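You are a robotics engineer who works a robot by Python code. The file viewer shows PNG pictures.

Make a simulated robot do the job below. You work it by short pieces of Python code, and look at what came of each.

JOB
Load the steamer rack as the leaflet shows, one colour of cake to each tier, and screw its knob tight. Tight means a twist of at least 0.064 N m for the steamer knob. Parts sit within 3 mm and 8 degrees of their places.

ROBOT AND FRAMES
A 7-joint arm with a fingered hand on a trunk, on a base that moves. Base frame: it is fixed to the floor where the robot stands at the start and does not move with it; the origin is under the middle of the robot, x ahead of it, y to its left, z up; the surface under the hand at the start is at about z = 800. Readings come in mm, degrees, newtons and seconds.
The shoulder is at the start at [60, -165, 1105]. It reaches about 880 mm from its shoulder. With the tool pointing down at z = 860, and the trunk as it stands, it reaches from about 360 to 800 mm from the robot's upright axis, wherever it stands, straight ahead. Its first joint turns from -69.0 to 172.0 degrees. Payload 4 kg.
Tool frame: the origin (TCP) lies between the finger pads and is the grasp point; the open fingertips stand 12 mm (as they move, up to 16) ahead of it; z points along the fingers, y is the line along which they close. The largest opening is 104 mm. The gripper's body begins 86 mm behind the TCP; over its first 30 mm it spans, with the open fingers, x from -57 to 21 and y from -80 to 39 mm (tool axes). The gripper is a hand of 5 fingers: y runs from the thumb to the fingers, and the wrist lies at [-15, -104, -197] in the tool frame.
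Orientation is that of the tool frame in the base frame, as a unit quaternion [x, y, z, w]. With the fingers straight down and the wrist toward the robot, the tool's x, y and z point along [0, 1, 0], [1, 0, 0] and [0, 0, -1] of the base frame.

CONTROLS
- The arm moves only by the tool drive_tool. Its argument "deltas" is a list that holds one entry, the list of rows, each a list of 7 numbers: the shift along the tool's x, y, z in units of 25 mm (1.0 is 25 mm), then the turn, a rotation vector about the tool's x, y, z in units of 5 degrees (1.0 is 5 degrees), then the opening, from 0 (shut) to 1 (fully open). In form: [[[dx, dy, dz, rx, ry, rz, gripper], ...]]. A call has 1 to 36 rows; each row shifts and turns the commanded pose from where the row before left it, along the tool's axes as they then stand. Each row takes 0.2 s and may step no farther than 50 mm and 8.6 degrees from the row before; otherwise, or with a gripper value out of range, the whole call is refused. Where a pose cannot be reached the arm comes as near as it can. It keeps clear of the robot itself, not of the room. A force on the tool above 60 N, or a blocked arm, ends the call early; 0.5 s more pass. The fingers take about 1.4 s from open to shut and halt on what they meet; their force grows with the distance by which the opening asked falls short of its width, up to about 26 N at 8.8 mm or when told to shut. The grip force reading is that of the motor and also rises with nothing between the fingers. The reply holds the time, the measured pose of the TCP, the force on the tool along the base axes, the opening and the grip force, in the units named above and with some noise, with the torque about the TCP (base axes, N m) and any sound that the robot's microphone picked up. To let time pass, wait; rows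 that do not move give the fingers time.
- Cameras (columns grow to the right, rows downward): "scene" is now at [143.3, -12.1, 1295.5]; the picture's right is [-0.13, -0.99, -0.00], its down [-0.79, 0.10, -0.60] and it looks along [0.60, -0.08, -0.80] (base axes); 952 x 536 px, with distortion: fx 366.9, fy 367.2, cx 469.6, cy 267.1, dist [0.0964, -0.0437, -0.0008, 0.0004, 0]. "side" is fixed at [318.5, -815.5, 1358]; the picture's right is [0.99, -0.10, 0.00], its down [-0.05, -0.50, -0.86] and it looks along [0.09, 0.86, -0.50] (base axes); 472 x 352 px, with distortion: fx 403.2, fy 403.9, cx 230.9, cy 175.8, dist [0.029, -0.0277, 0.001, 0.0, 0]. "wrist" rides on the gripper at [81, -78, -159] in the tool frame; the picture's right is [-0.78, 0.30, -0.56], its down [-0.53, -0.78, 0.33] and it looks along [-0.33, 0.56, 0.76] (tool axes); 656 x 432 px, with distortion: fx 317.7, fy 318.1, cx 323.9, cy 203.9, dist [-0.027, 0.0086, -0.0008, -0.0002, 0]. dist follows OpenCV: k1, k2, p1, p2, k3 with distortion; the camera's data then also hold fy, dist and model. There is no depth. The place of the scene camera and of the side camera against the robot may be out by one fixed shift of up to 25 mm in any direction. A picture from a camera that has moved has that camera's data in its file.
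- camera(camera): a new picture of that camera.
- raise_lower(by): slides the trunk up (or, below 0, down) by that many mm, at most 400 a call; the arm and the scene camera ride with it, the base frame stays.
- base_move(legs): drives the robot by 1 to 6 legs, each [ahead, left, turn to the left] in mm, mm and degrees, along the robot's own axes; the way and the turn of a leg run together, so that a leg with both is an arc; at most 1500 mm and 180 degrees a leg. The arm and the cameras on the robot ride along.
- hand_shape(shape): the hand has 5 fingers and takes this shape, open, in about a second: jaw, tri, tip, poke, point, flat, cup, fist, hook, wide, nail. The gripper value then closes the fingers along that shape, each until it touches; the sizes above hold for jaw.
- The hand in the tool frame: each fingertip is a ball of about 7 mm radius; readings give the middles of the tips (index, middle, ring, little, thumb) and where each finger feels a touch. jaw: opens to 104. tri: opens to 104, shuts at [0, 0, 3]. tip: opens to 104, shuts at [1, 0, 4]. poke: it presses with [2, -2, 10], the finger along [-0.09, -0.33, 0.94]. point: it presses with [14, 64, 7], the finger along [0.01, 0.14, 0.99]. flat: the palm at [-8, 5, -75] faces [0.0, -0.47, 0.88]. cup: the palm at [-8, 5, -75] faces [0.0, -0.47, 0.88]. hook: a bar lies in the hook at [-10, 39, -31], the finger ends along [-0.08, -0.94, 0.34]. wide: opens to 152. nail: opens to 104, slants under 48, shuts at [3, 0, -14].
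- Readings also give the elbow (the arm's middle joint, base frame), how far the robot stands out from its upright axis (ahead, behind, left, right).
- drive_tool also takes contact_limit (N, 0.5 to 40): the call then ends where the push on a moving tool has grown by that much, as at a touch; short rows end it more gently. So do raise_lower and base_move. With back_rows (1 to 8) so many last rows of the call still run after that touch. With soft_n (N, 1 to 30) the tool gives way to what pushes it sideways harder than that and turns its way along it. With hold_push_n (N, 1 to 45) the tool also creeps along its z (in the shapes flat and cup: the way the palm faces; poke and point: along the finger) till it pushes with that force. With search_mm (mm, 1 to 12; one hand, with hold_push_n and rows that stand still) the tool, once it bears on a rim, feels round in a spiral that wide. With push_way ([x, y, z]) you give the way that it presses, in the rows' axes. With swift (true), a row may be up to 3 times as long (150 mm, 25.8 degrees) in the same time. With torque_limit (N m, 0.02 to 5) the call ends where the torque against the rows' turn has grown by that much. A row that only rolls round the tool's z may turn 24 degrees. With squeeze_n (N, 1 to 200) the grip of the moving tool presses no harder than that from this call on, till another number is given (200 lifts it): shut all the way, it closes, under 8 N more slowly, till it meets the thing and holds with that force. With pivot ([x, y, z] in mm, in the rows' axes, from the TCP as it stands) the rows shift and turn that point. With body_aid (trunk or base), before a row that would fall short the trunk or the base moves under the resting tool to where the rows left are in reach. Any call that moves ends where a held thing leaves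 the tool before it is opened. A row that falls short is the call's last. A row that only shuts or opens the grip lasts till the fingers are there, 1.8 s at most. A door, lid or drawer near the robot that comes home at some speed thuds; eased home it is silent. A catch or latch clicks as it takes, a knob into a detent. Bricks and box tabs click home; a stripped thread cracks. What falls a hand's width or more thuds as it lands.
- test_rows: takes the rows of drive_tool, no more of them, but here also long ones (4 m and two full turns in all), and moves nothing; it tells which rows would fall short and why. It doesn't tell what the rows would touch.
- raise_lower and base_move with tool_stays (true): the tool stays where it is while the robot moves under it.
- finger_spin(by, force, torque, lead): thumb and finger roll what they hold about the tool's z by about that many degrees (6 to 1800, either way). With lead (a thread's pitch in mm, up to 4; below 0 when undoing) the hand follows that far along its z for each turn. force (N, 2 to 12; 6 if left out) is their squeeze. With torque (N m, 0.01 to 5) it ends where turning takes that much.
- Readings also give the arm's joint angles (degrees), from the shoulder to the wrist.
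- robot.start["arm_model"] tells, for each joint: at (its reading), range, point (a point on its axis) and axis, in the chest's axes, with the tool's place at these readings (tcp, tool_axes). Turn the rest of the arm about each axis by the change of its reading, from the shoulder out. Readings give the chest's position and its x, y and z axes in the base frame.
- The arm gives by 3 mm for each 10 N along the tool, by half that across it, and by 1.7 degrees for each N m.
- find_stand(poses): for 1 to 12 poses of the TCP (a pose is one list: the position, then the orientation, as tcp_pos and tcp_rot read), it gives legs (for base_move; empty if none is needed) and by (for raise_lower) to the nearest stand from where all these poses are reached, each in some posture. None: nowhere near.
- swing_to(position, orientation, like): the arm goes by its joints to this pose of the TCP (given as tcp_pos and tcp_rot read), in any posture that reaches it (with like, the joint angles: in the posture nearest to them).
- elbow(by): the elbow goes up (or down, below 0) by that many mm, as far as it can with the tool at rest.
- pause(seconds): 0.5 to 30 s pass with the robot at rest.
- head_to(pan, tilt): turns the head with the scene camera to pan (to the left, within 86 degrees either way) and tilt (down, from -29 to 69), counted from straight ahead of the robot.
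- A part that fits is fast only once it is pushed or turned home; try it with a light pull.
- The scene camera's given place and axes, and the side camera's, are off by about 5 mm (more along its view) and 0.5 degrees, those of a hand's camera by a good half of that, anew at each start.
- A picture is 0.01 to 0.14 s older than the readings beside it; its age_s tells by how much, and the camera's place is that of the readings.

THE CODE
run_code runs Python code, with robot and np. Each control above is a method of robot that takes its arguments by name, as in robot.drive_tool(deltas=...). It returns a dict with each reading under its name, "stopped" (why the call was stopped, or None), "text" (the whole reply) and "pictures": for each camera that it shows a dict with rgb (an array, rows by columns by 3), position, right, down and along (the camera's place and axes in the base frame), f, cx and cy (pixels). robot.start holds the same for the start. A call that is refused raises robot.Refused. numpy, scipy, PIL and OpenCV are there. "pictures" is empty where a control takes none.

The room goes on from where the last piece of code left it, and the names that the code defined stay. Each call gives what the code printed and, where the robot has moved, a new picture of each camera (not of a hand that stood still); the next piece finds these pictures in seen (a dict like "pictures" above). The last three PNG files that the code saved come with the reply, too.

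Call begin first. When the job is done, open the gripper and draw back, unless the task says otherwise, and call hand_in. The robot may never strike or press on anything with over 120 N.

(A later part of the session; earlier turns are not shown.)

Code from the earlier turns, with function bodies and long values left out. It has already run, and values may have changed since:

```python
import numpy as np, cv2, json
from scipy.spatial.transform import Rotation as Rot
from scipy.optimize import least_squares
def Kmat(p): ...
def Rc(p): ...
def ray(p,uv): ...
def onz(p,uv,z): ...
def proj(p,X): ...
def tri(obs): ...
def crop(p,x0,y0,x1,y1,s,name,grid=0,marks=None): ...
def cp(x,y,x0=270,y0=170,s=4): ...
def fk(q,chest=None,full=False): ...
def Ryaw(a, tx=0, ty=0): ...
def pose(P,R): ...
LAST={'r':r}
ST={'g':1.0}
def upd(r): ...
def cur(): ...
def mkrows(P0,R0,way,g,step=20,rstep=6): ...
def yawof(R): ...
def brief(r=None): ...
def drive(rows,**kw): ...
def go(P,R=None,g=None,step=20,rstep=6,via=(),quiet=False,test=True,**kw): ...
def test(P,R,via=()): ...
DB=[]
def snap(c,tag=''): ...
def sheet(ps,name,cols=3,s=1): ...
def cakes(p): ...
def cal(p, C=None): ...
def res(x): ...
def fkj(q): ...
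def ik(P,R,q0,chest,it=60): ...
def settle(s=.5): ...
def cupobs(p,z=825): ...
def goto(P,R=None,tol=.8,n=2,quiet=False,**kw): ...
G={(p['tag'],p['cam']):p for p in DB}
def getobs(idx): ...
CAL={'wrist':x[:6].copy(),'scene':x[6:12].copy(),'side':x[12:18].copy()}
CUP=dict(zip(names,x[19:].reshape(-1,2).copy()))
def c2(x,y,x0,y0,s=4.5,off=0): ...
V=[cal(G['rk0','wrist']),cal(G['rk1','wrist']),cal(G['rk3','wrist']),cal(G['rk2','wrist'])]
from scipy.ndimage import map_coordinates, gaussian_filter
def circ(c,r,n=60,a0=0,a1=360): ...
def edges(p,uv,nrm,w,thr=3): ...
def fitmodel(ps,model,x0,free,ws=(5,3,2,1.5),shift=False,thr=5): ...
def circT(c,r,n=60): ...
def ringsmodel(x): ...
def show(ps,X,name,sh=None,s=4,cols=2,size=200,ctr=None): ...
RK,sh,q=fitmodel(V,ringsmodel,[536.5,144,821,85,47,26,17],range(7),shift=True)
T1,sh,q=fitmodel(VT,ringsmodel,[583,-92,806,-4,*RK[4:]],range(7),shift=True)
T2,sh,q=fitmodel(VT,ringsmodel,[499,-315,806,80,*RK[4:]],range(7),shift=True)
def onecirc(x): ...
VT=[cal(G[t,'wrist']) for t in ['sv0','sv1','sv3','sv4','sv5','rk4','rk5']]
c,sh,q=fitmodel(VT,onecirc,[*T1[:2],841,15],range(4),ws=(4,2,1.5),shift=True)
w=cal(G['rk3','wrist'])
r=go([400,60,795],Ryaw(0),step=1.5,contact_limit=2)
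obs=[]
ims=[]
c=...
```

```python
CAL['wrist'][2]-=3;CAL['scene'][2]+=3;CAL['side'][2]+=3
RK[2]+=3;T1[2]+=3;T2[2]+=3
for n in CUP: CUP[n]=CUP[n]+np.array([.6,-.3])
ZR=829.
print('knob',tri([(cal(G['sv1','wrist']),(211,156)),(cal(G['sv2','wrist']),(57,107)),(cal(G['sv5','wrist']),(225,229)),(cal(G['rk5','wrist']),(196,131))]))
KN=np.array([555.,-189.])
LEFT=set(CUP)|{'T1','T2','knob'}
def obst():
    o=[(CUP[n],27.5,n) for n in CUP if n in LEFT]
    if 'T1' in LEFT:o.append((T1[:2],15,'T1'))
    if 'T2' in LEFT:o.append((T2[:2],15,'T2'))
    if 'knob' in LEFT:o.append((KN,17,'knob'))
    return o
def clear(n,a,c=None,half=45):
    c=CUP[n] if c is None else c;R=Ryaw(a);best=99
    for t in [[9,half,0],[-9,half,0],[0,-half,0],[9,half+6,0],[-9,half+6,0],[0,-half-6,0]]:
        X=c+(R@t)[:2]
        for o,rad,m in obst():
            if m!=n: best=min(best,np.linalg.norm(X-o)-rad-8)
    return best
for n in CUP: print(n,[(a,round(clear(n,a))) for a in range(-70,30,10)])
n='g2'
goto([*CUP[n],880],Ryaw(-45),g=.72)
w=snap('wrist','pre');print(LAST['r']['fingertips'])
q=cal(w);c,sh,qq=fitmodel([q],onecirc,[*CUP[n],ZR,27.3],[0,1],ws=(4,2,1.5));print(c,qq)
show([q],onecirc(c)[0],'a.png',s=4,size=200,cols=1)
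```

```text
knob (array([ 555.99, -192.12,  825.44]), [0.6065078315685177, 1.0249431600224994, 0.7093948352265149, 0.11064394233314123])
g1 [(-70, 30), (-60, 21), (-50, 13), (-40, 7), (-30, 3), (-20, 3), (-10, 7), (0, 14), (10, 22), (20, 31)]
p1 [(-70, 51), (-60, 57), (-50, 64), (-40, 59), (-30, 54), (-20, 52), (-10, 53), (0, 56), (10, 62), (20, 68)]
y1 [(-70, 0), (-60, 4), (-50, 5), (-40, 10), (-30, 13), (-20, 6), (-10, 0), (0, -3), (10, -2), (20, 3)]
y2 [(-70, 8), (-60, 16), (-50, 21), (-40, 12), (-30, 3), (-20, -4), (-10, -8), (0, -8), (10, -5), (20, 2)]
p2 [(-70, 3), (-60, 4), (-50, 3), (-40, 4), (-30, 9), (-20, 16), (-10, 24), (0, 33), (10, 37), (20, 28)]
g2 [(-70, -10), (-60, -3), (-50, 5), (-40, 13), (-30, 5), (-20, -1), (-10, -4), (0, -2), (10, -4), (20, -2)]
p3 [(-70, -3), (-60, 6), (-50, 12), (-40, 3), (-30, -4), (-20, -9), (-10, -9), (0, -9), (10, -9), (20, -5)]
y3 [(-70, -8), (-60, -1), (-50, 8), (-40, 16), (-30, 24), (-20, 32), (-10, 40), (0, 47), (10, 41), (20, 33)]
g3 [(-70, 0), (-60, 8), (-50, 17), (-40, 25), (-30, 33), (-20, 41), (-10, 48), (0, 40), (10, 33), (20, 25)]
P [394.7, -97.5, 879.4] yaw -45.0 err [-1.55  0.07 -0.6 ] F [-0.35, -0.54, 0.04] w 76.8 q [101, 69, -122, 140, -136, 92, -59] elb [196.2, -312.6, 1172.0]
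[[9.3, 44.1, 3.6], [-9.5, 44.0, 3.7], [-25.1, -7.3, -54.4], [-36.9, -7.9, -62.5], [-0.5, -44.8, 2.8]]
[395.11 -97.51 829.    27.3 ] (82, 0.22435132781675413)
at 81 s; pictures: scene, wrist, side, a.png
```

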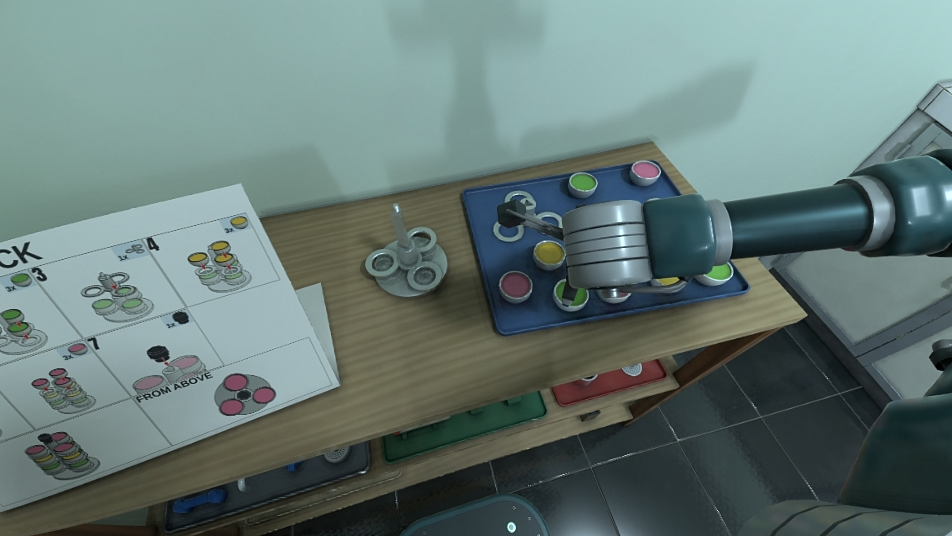

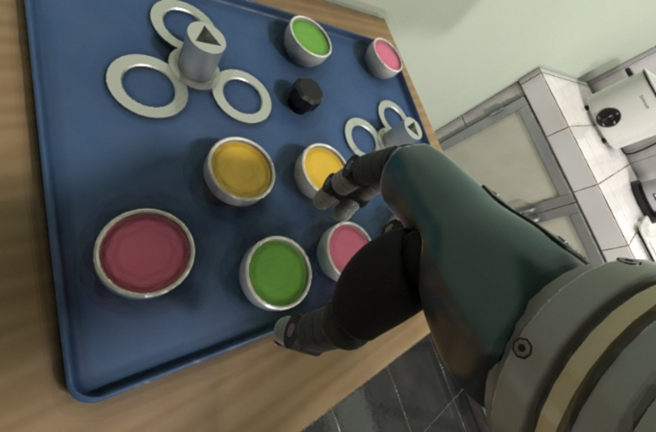

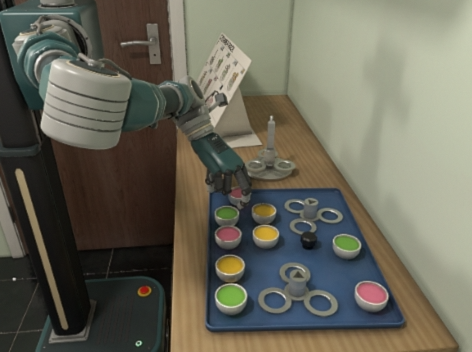

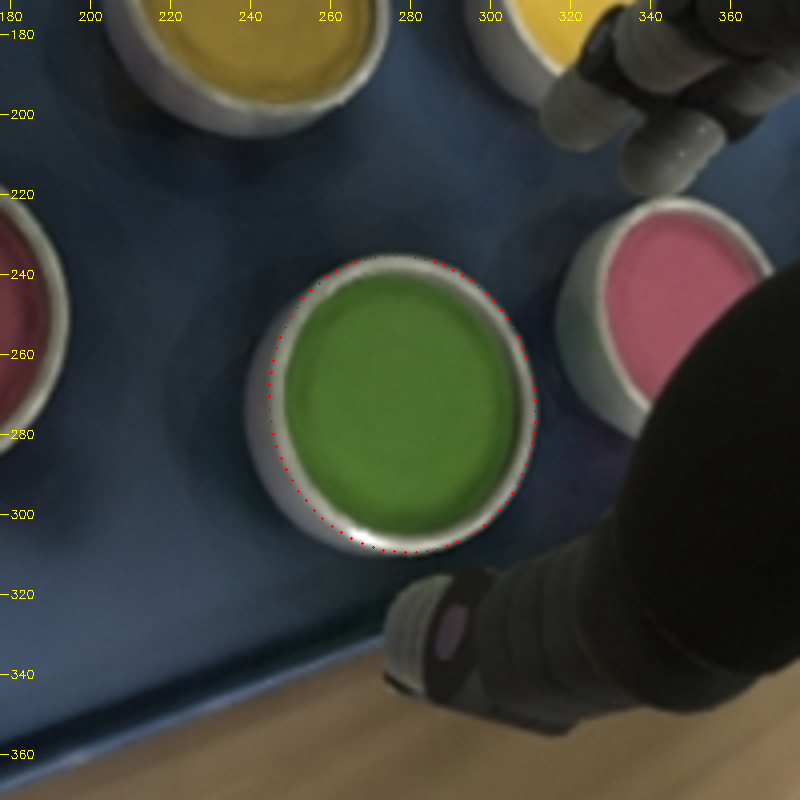

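```python
tgt=np.array([395.5,-97.5,825.])
goto([*tgt[:2],850],Ryaw(-42),g=.69)
ok=goto(tgt,Ryaw(-42),step=5,contact_limit=3)
w0=snap('wrist','pre')
if ok:
    ST['g']=0.
    r=drive([[0,0,0,0,0,0,0.]],squeeze_n=6);print(settle()['text'])
    w1=snap('wrist','grip')
    sheet([crop(w,220,150,440,370,4,None,20) for w in (w0,w1)],'a.png',2)
```

```text
P [395.7, -97.9, 849.3] yaw -42.4 err [ 0.2 -0.4 -0.7] F [0.24, 0.14, 0.33] w 73.9 q [96, 68, -123, 138, -143, 89, -58] elb [200.4, -312.2, 1162.0]
t 89.2 P [395.7, -97.2, 826.2] yaw -41.8 zax [0.004, -0.005, -1.0] F [1.7, -0.5, 1.9] T [0.08, 0.09, 0.02] w 73.2 gf 0.1 q [92.0, 67.2, -124.7, 136.2, -147.7, 86.5, -56.5] STOP:stopped in row 1: the force on the tool changed by as much as was asked; the commanded pose now lies on the row's line, as far along as the tool got
    touch: [-, -, -, -, [-2.7, -48.3, 11.1]]
at 90 s; pictures: scene, wrist, side
```

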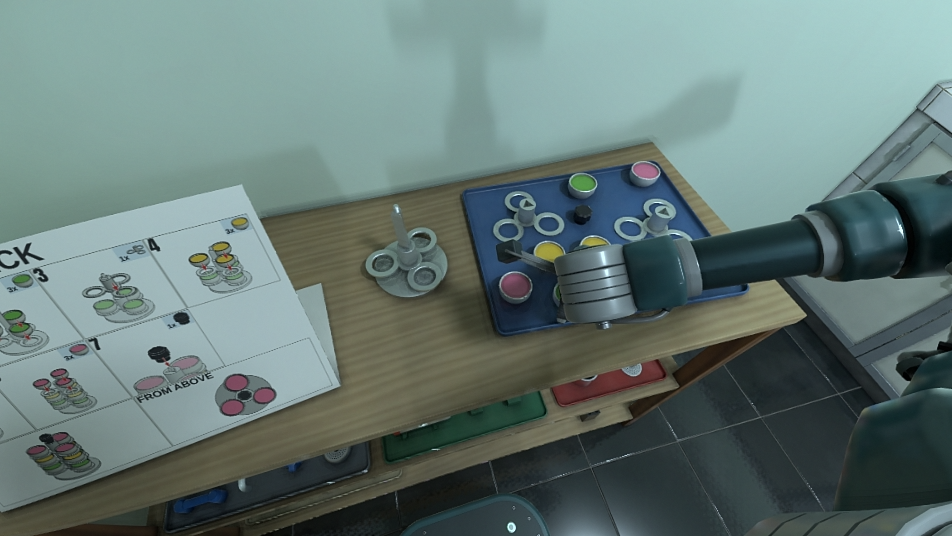

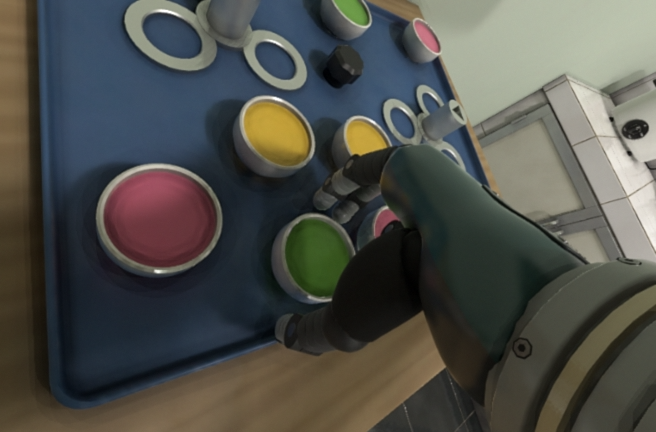

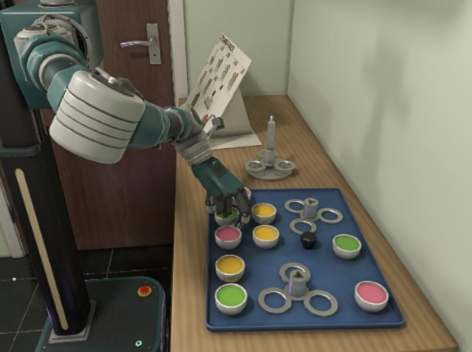

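```python
ST['g']=0.
r=drive([[0,0,-.03,0,0,0,.66]]);
r=drive([[0,0,0,0,0,0,0.]],squeeze_n=6);print(settle(1)['text'])
w1=snap('wrist','grip')
r=go(cur()[0]+[0,0,30],step=6);print(settle(1)['text'])
w2=snap('wrist','lift')
sheet([crop(w,240,170,420,350,3.5,None,20) for w in (w0,w1,w2)],'a.png',3)
```

```text
t: 92.7
tcp_pos: [395.0, -97.7, 825.9]
tcp_rot: [0.913, 0.408, 0.0, 0.001]
ft_force: [0.1, 0.2, -0.1]
mean force: [0.14, 0.23, -0.08]
torque: [0.01, 0.0, -0.01]
grip_width: 47.9
grasp_force: 6.3
shape: tri
fingertips: [[8.5, 31.1, 4.5], [-8.7, 29.7, 3.7], [-25.1, -6.2, -64.7], [-35.7, -6.7, -69.1], [-0.5, -33.4, 2.6]]
touch: [[8.4, 25.6, 4.2], [-7.1, 26.0, 3.6], -, -, [0.2, -27.1, 3.2]]
joint angles: [92.0, 67.3, -124.6, 136.4, -147.7, 86.6, -56.6]
elbow: [208.8, -310.9, 1151.5]
trunk travel left (down, up): [-655.0, 255.0]
robot x, y, heading: [4.3, 163.8, 0.1]
stands out: [448.0, 240.0, 240.0, 548.0]
chest position: [1.5, 158.2, 1160.4]
chest axes: [[1.0, 0.0001, -0.0017], [-0.0001, 1.0, 0.0033], [0.0017, -0.0033, 1.0]]
head pan, tilt: [-14.9, 55.0]
t 93.9 P [395.8, -98.4, 856.1] yaw -41.8 zax [0.002, -0.004, -1.0] F [0.0, 0.6, -1.0] T [-0.03, 0.01, -0.03] w 47.9 gf 5.6 q [95.8, 69.5, -122.0, 138.8, -143.0, 88.8, -60.1] 
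    touch: [[7.5, 26.3, 4.7], [-7.2, 25.6, 3.8], -, -, [0.1, -26.4, 2.6]]
   err [ 0.8 -0.7  0.2] [-0.1  -0.05 -0.  ]
t: 94.9
tcp_pos: [396.2, -98.4, 856.5]
tcp_rot: [0.913, 0.408, 0.0, 0.001]
ft_force: [0.0, -0.3, -1.3]
mean force: [-0.2, 0.02, -0.68]
torque: [0.02, 0.0, 0.0]
grip_width: 47.9
grasp_force: 6.1
shape: tri
fingertips: [[8.5, 31.1, 4.5], [-8.7, 29.7, 3.7], [-24.5, -4.9, -66.2], [-37.0, -5.8, -69.5], [-0.5, -33.4, 2.6]]
touch: [[7.6, 25.8, 4.2], [-7.7, 26.1, 4.3], -, -, [-0.1, -26.5, 2.9]]
joint angles: [95.8, 69.5, -121.9, 138.8, -143.0, 88.8, -60.1]
elbow: [197.0, -315.8, 1165.8]
trunk travel left (down, up): [-655.0, 255.0]
robot x, y, heading: [4.3, 163.8, 0.1]
stands out: [449.0, 240.0, 240.0, 552.0]
chest position: [1.4, 158.2, 1160.4]
chest axes: [[1.0, 0.0001, -0.0017], [-0.0001, 1.0, 0.0033], [0.0017, -0.0033, 1.0]]
head pan, tilt: [-14.9, 55.0]
at 95 s; pictures: scene, wrist, side, a.png
```

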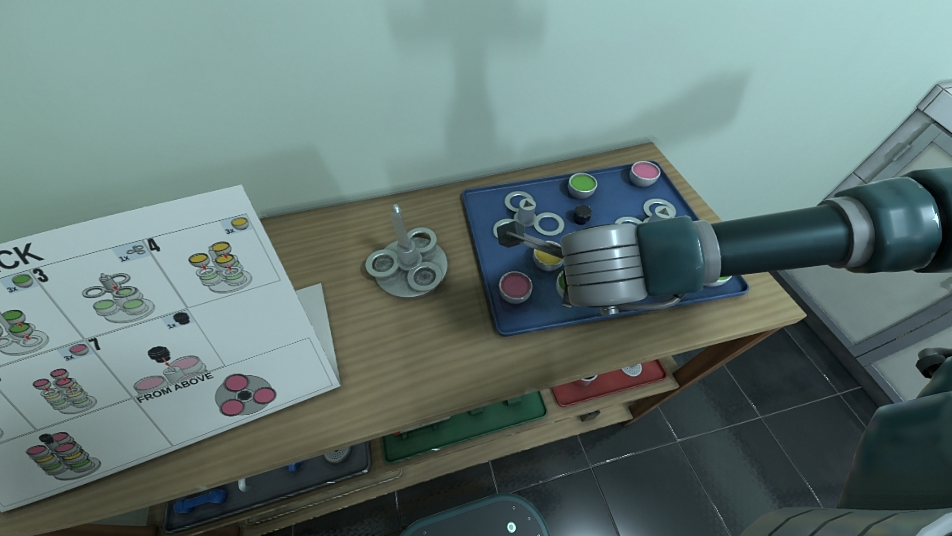

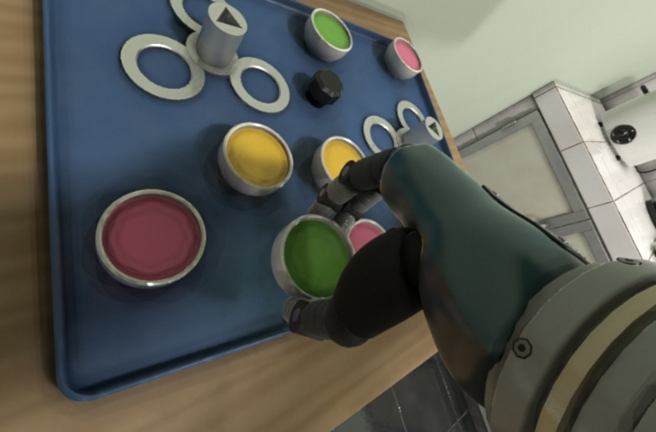

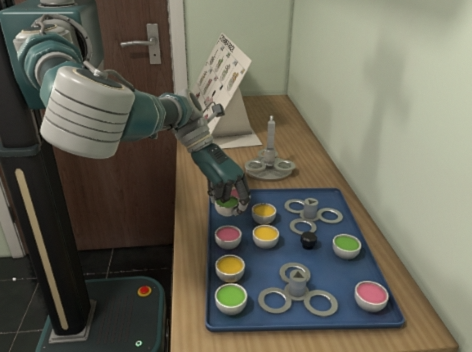

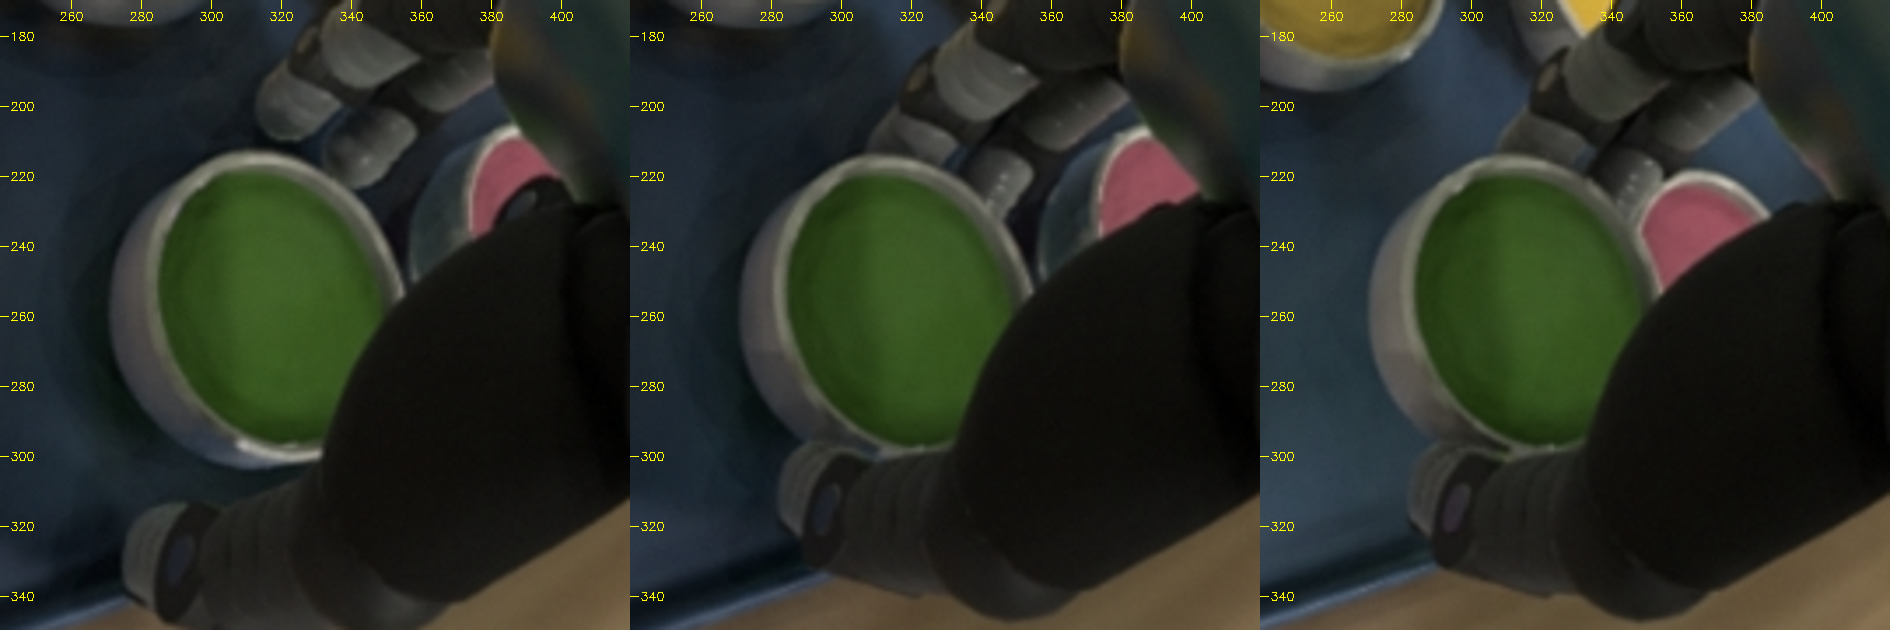

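```python
HM=np.zeros((432,656),np.uint8)
cv2.fillPoly(HM,[np.array([[656,240],[590,250],[490,175],[430,138],[385,140],[330,165],[300,205],[266,235],[264,290],[272,345],[300,360],[370,355],[425,320],[480,400],[482,432],[656,432]])],1)
HM=HM>0
def ringxy(k,RKx=None,out=0):
    RKx=RK if RKx is None else RKx
    a=np.radians(RKx[3]+120*k);return RKx[:2]+(46+out)*np.array([np.cos(a),np.sin(a)])
def locate(z,name='a.png',ws=(5,3,2,1.5),free=(0,1,3),x0=None,tag='loc',model=None):
    q=cal(snap('wrist',tag));q['mask']=HM
    x0=(RK if x0 is None else x0).copy();x0[2]=z;model=model or ringsmodel
    xx,sh,qq=fitmodel([q],model,x0,free,ws=ws)
    print('fit',xx[:4],qq)
    if name: show([q],model(xx)[0],name,s=3,size=300,cols=1)
    return xx
RK[4:]=[46.05,29.15,19.0]
# k=0 ring A (left), k=1 ring C (near), k=2 ring B (right rear)
P0=cur()[0]
goto([*ringxy(2,out=3),1000],Ryaw(35),via=[([P0[0],P0[1],920],Ryaw(-42)),([480,0,1000],Ryaw(0))],step=15,rstep=5)
xx=locate(RK[2]);print(LAST['r']['touch'])
```

```text
P [576.1, 116.1, 1000.2] yaw 34.8 err [-0.33  0.34  0.2 ] F [0.14, 0.23, -0.81] w 47.1 q [106, 42, -105, 104, -98, 50, -148] elb [312.3, -219.8, 1231.9]
fit [537.23 142.55 822.75  84.46] (268, 0.25456510900049656)
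[[7.3, 26.3, 4.4], [-7.1, 25.6, 3.3], None, None, [-0.2, -26.7, 2.2]]
at 101 s; pictures: scene, wrist, side, a.png
```

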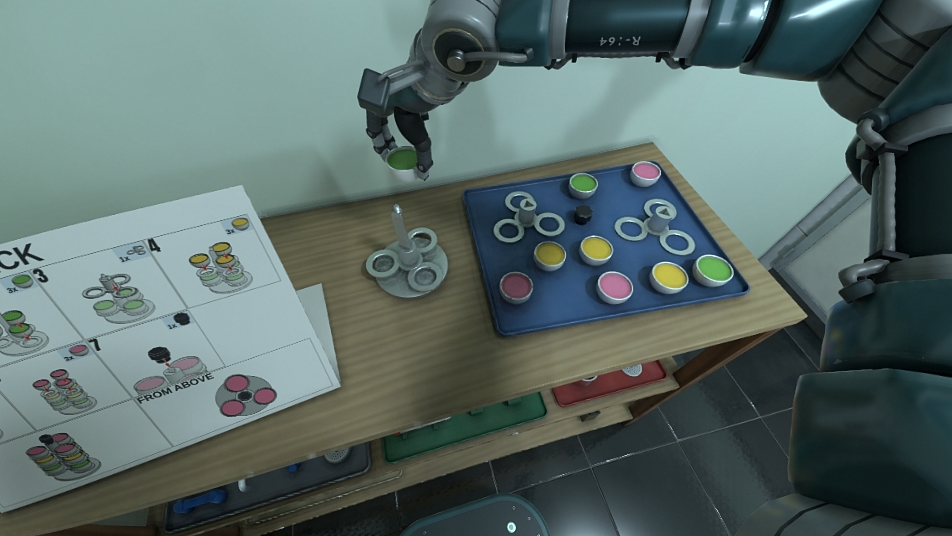

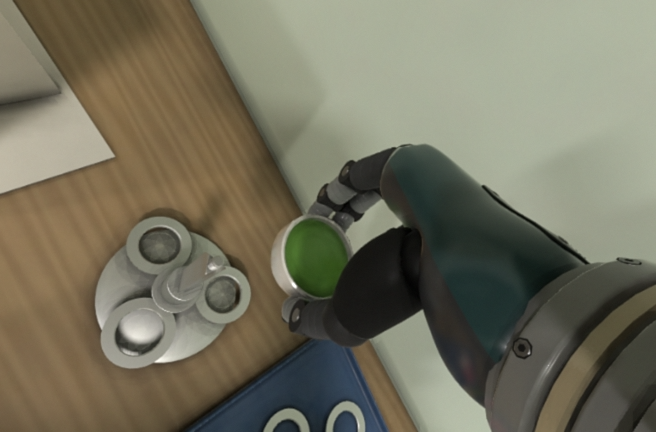

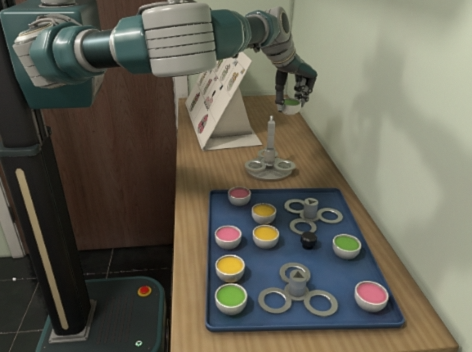

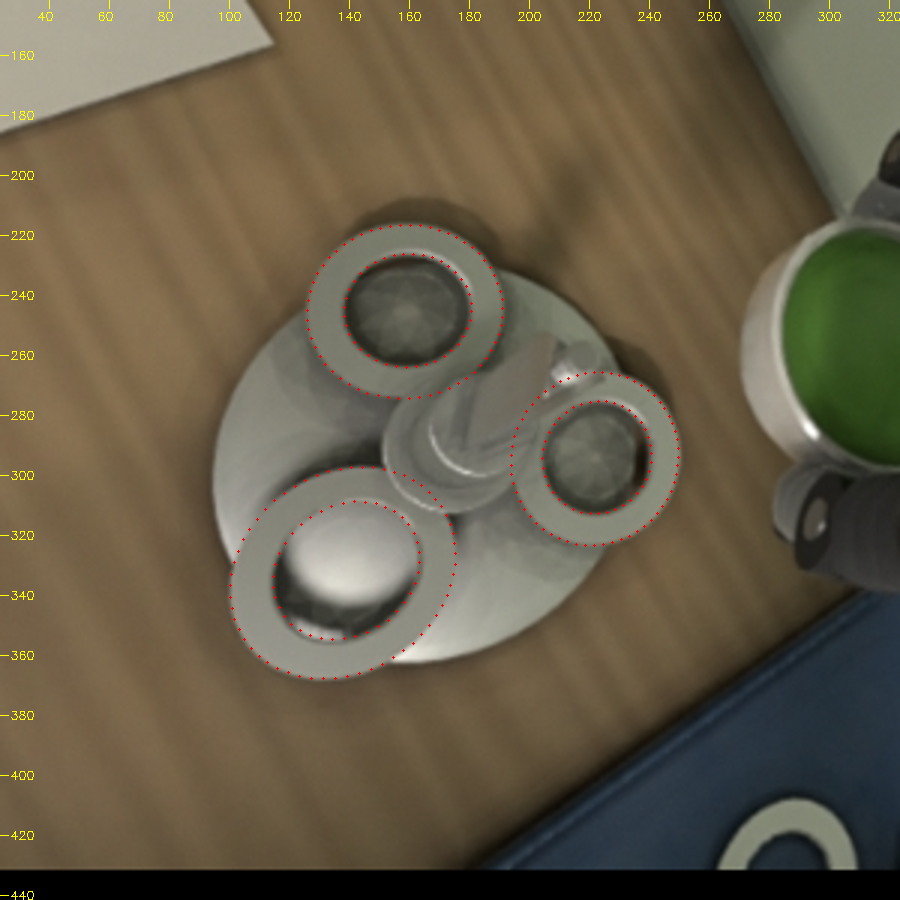

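```python
ok=goto([*ringxy(2,out=2),885],Ryaw(37),step=5,contact_limit=3)
xx=locate(RK[2]);print(LAST['r']['touch'])
def inhand(p,name=None):
    # rim circle of the held cup in tool coordinates
    q=cal(p);P,R=p['P'],p['R']
    def m(x):
        X,T=circT([0,0,0],27.3,90);Rr=Rot.from_rotvec(np.radians([x[3],x[4],0])).as_matrix()
        return (X@Rr.T+x[:3])@R.T+P,T@Rr.T@R.T
    M=np.zeros((432,656),np.uint8);cv2.fillPoly(M,[np.array([[350,245],[420,220],[420,330],[326,330],[326,290],[335,265]])],1);q['mask']=M>0
    xx,sh,qq=fitmodel([q],m,[0,0,-3,0,0],[0,1,2],ws=(3,2,1.5))
    print('in hand',xx,qq)
    if name: show([q],m(xx)[0],name,s=5,size=140,cols=1)
    return xx
inhand(DB[-1],'b.png')
```

```text
P [575.0, 117.2, 883.6] yaw 36.9 err [-0.62  0.86 -1.4 ] F [0.12, 0.0, -0.64] w 47.2 q [94, 41, -109, 102, -112, 41, -144] elb [331.0, -213.3, 1173.4]
fit [538.35 143.5  822.75  84.56] (196, 0.43581656118935685)
[[7.9, 25.1, 3.9], [-7.4, 26.5, 4.2], None, None, [-1.4, -27.3, 2.8]]
in hand [-0.9   1.18 -1.22  0.    0.  ] (31, 0.3816419845567099)
at 110 s; pictures: scene, wrist, side, a.png, b.png
```

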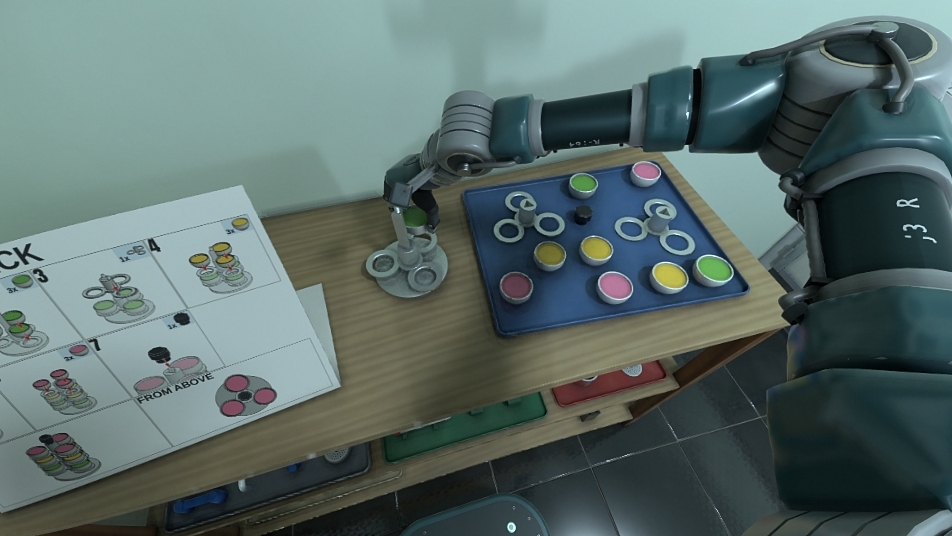

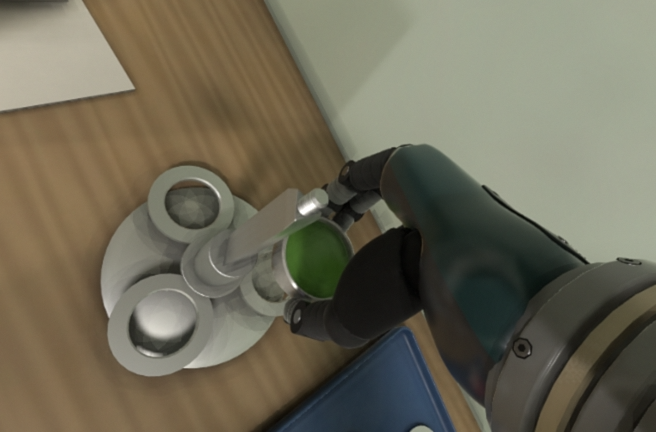

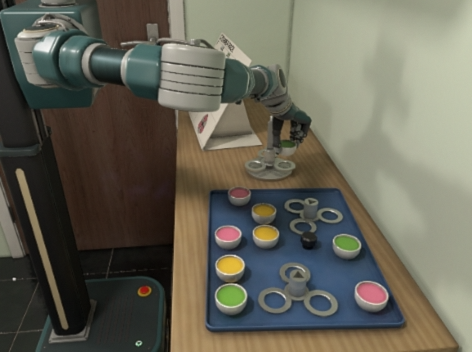

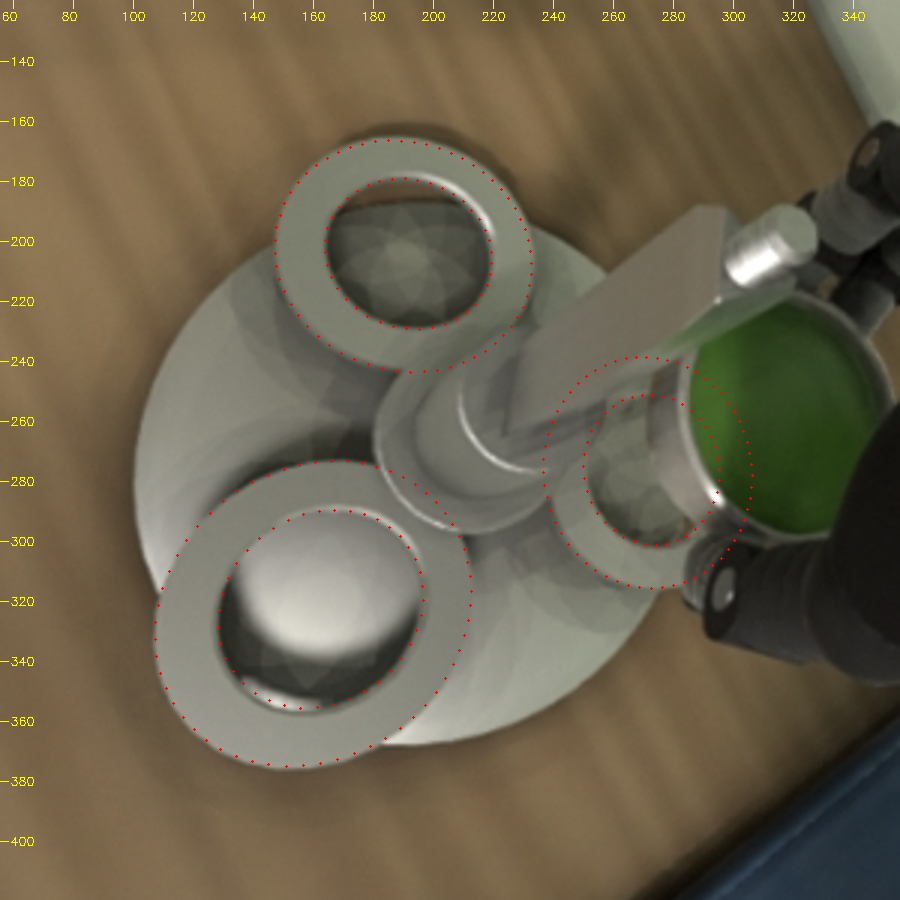

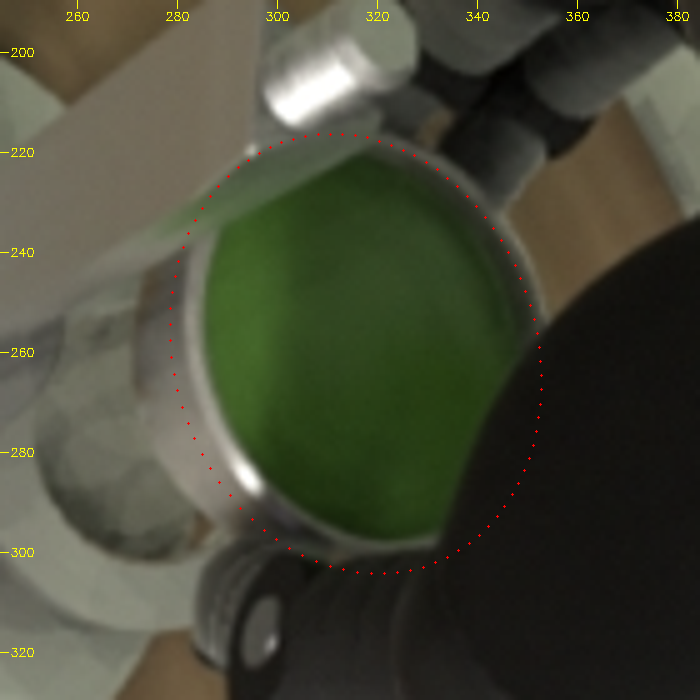

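```python
for t in ['pre','lift']:
    inhand([p for p in DB if p['tag']==t][-1],'b_%s.png'%t)
xy=ringxy(2,xx,out=.3);print(xy)
ok=goto([*xy,855],Ryaw(37),step=4,contact_limit=2,tol=.6)
if ok:
    r=go([*xy,832],Ryaw(37),step=1,contact_limit=2);r=settle(1);print(r['text'])
w=snap('wrist','seat');crop(w,200,150,420,370,4,'a.png',20)
```

```text
in hand [-2.3   0.42 -2.93  0.    0.  ] (58, 0.2502179985039294)
in hand [-4.8   5.34  7.42  0.    0.  ] (52, 0.22904588826278877)
[576.07 116.65]
P [576.3, 116.2, 855.2] yaw 37.0 err [ 0.23 -0.45  0.2 ] F [0.36, -0.2, -0.26] w 47.0 q [91, 40, -110, 100, -116, 38, -142] elb [334.9, -208.5, 1160.5]
t 117.8 P [575.4, 114.0, 844.5] yaw 37.0 zax [-0.003, -0.001, -1.0] F [-0.3, 1.5, 0.5] T [-0.03, 0.03, 0.01] w 47.4 gf 5.9 q [89.9, 39.8, -110.4, 99.2, -116.3, 37.5, -142.9] STOP:stopped in row 13: the force on the tool changed by as much as was asked; the commanded pose now lies on the row's line, as far along as the tool got
    touch: [[6.5, 25.1, 4.3], [-6.6, 24.5, 3.7], -, -, [0.8, -28.1, 4.4]]
   err [-0.67 -2.65 12.5 ] [-0.05  0.15  0.02]
t: 118.8
tcp_pos: [575.4, 113.8, 844.4]
tcp_rot: [0.446, 0.895, -0.001, -0.001]
ft_force: [-1.6, 0.9, -0.2]
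mean force: [-1.07, 0.92, 1.14]
torque: [0.04, 0.0, 0.02]
grip_width: 47.1
grasp_force: 5.9
shape: tri
fingertips: [[9.2, 30.2, 3.9], [-8.4, 30.2, 3.2], [-25.2, -4.4, -66.3], [-36.8, -5.5, -71.2], [0.2, -33.5, 3.7]]
touch: [[8.3, 24.5, 3.8], [-6.9, 24.7, 3.5], -, -, [0.9, -27.9, 3.5]]
joint angles: [89.9, 39.8, -110.4, 99.2, -116.2, 37.5, -142.9]
elbow: [332.7, -208.3, 1154.9]
trunk travel left (down, up): [-657.0, 253.0]
robot x, y, heading: [4.3, 163.8, 0.1]
stands out: [639.0, 240.0, 240.0, 447.0]
chest position: [3.7, 159.2, 1161.6]
chest axes: [[1.0, 0.0001, -0.0025], [-0.0001, 1.0, 0.0021], [0.0025, -0.0021, 1.0]]
head pan, tilt: [-14.9, 55.0]
at 119 s; pictures: scene, wrist, side, b_pre.png, b_lift.png, a.png
```

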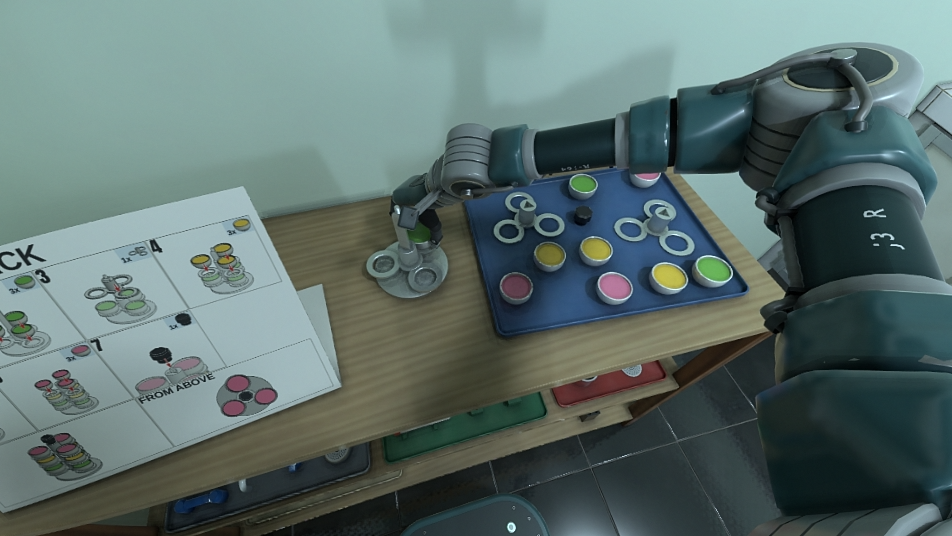

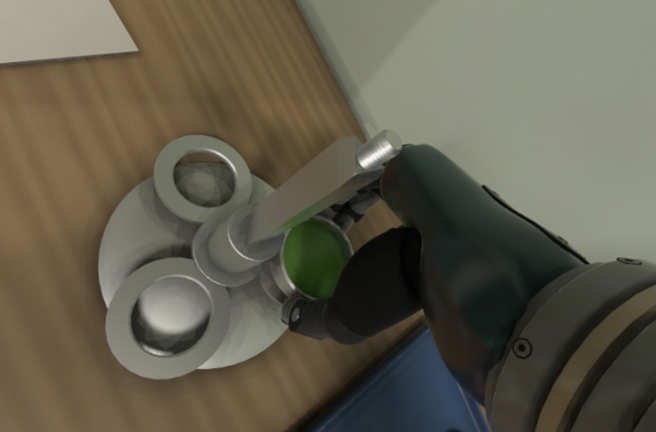

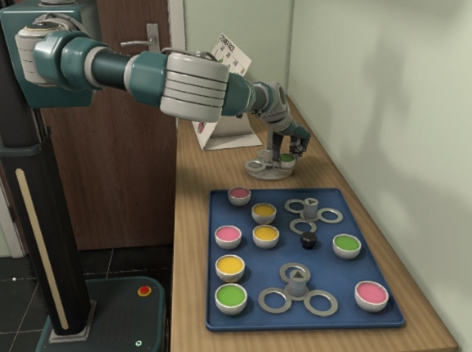

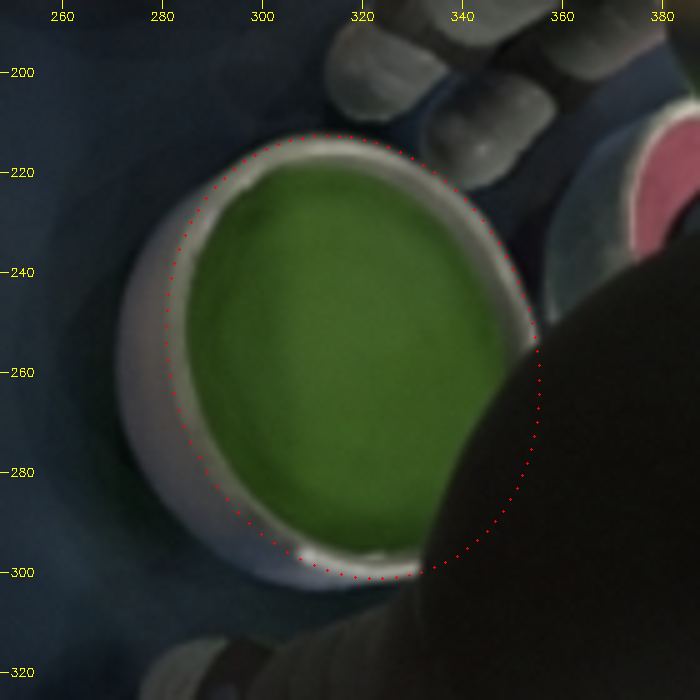

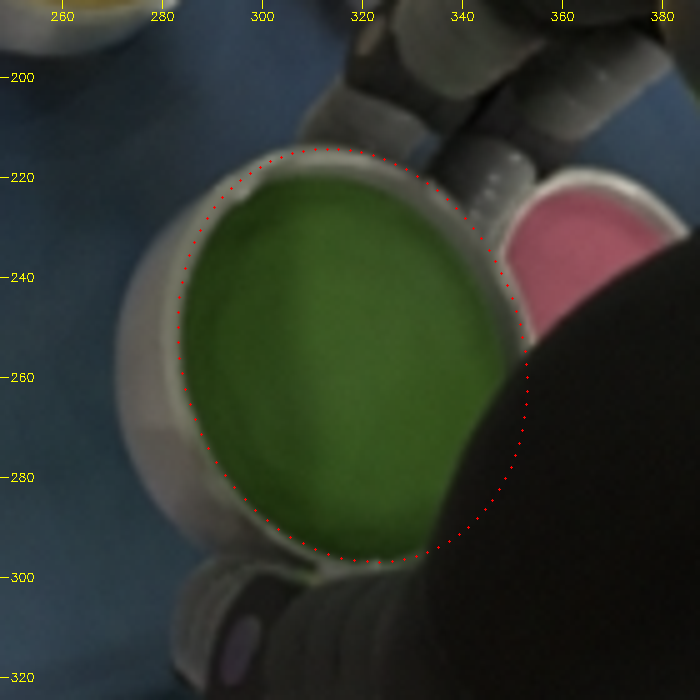

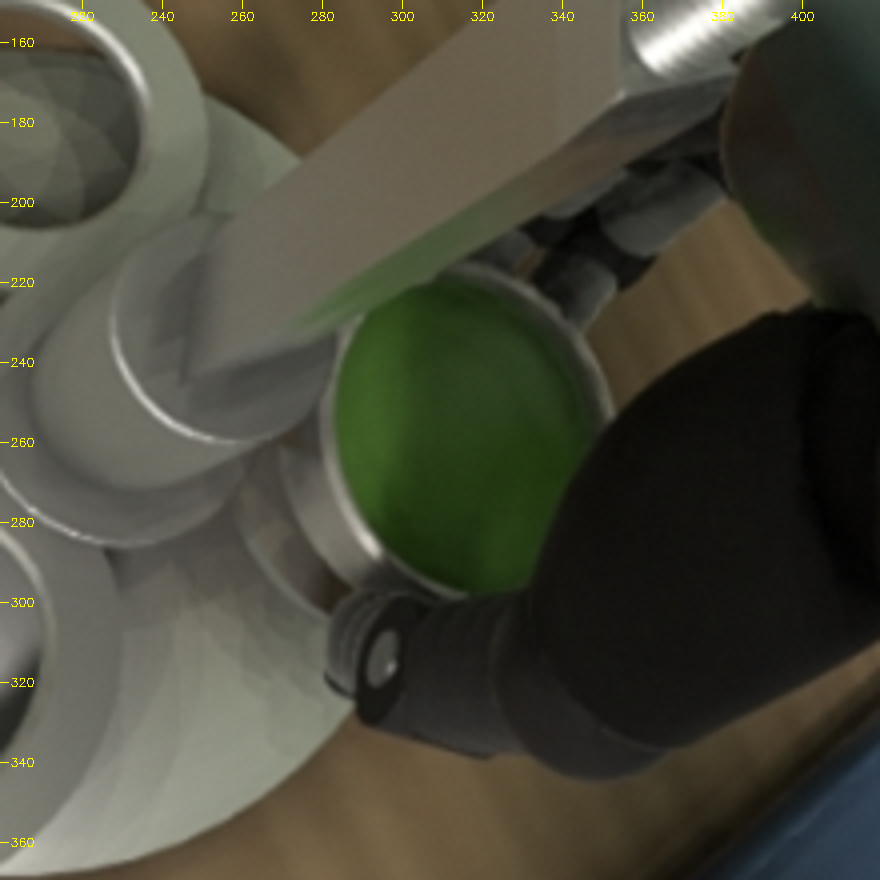

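```python
def nudge(d,n=1,still=3,**kw):
    P,R=cur();row=[float(v) for v in R.T@np.array(d,float)/25/n]+[0,0,0,float(ST['g'])]
    r=drive([row]*n+[[0,0,0,0,0,0,float(ST['g'])]]*still,**kw)
    r=settle(.5);return r
def seat(F0,fz=2.0,n=14,zmin=0):
    for i in range(n):
        r=LAST['r'];F=np.array(r['mean force'])-F0;P=cur()[0]
        print(i,P,F,r['grip_width'])
        lat=np.linalg.norm(F[:2])
        if F[2]>fz and lat<.3*F[2]+.1: return True
        if P[2]<zmin: return False
        d=np.zeros(3)
        if lat>.45: d[:2]=F[:2]/lat*min(.8,lat*.5)
        d[2]=-np.clip((fz+.7-F[2])*.35,-.5,.8)
        nudge(d,still=1)
    return False
seat(np.array([.1,0,-.65]))
w=snap('wrist','seat');crop(w,200,150,420,370,4,'a.png',20)
```

```text
0 [575.4 113.8 844.4] [-1.17  0.92  1.79] 47.1
1 [575.3 113.9 844.3] [-1.52  0.38  1.6 ] 46.9
2 [574.9 114.5 844.3] [-0.16  0.04  2.07] 46.3
at 121 s; pictures: scene, wrist, side, a.png
```

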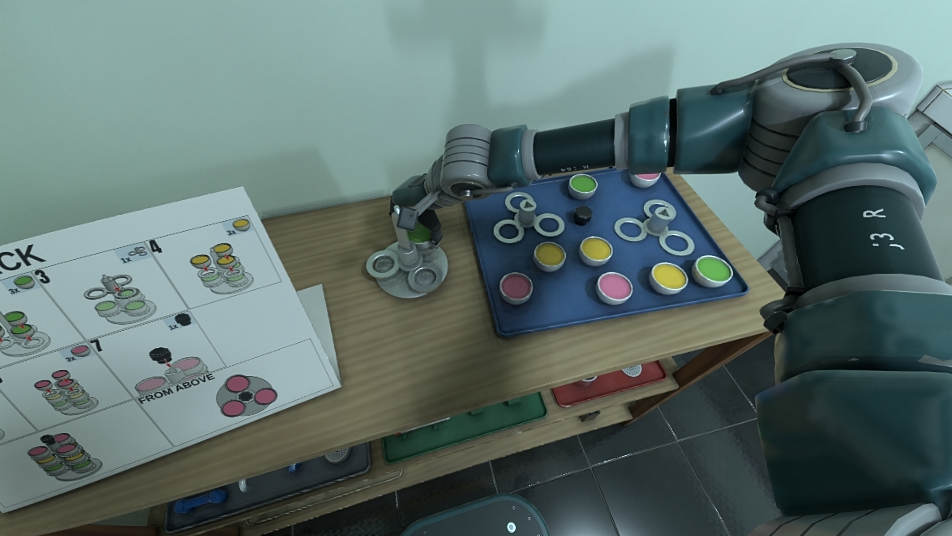

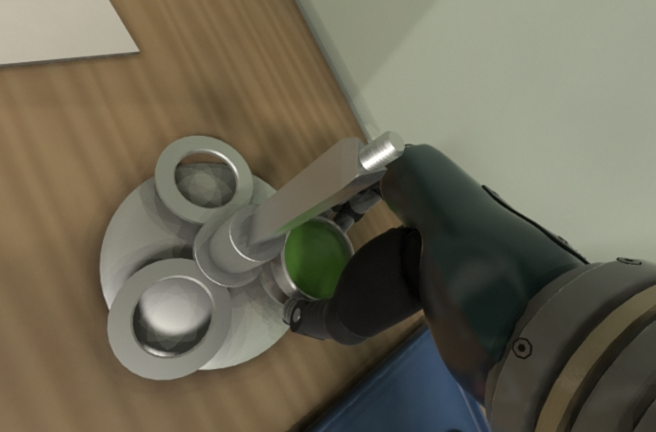

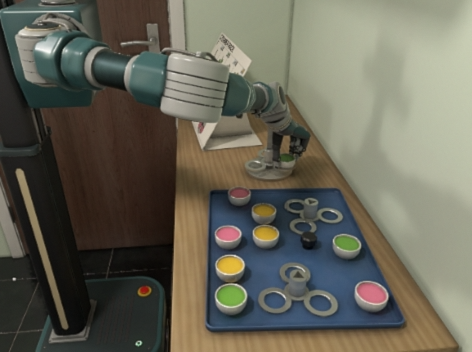

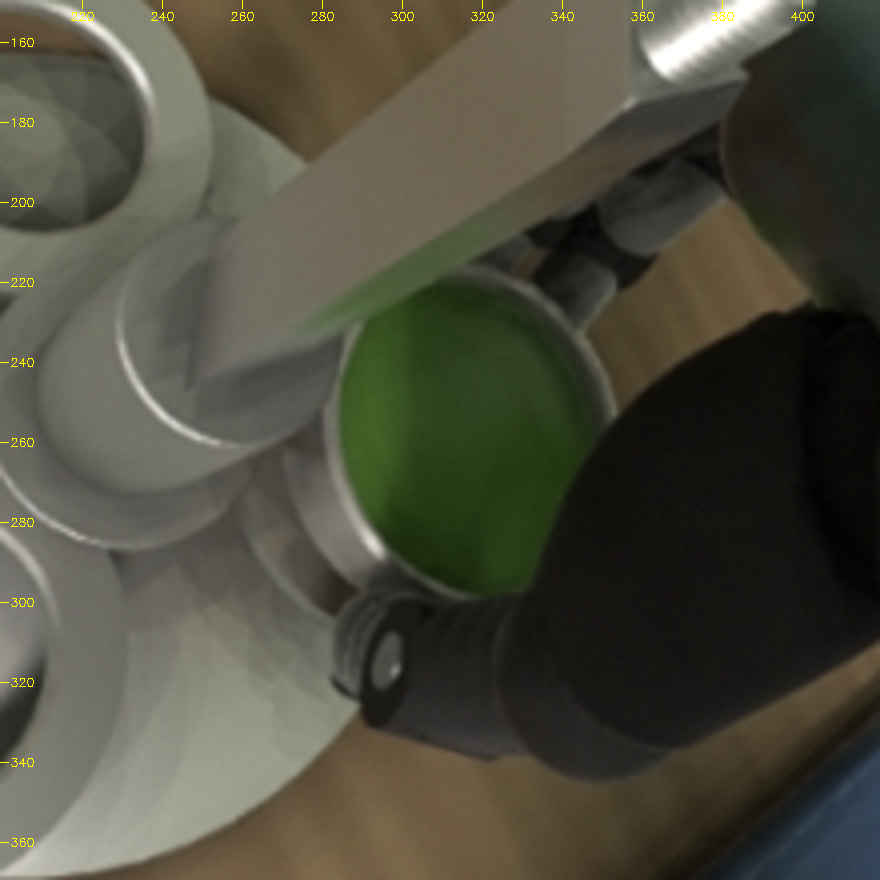

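```python
xx=locate(RK[2],'a.png');print(ringxy(2,xx))
F0=np.array([.1,0,-.65])
for d in [(0,1,-.3),(0,.7,0),(0,-1.5,0),(-1,0,0),(2,0,0),(-1,0,0)]:
    r=nudge(d,still=1);print(d,cur()[0],np.array(r['mean force'])-F0)
```

```text
fit [536.85 144.01 822.75  84.45] (169, 0.5718024011347086)
[574.27 117.27]
(0, 1, -0.3) [575.3 116.  843.1] [ 0.23 -0.56  2.03]
(0, 0.7, 0) [575.5 116.1 843.1] [-0.04 -0.79  1.75]
(0, -1.5, 0) [575.6 115.8 843.1] [-0.39  0.29  2.15]
(-1, 0, 0) [574.4 115.4 844. ] [0.8  0.49 2.03]
(2, 0, 0) [576.4 115.9 844.3] [-0.35  0.07  1.66]
(-1, 0, 0) [575.2 116.2 843.2] [ 0.39 -0.24  2.26]
at 127 s; pictures: scene, wrist, side, a.png
```

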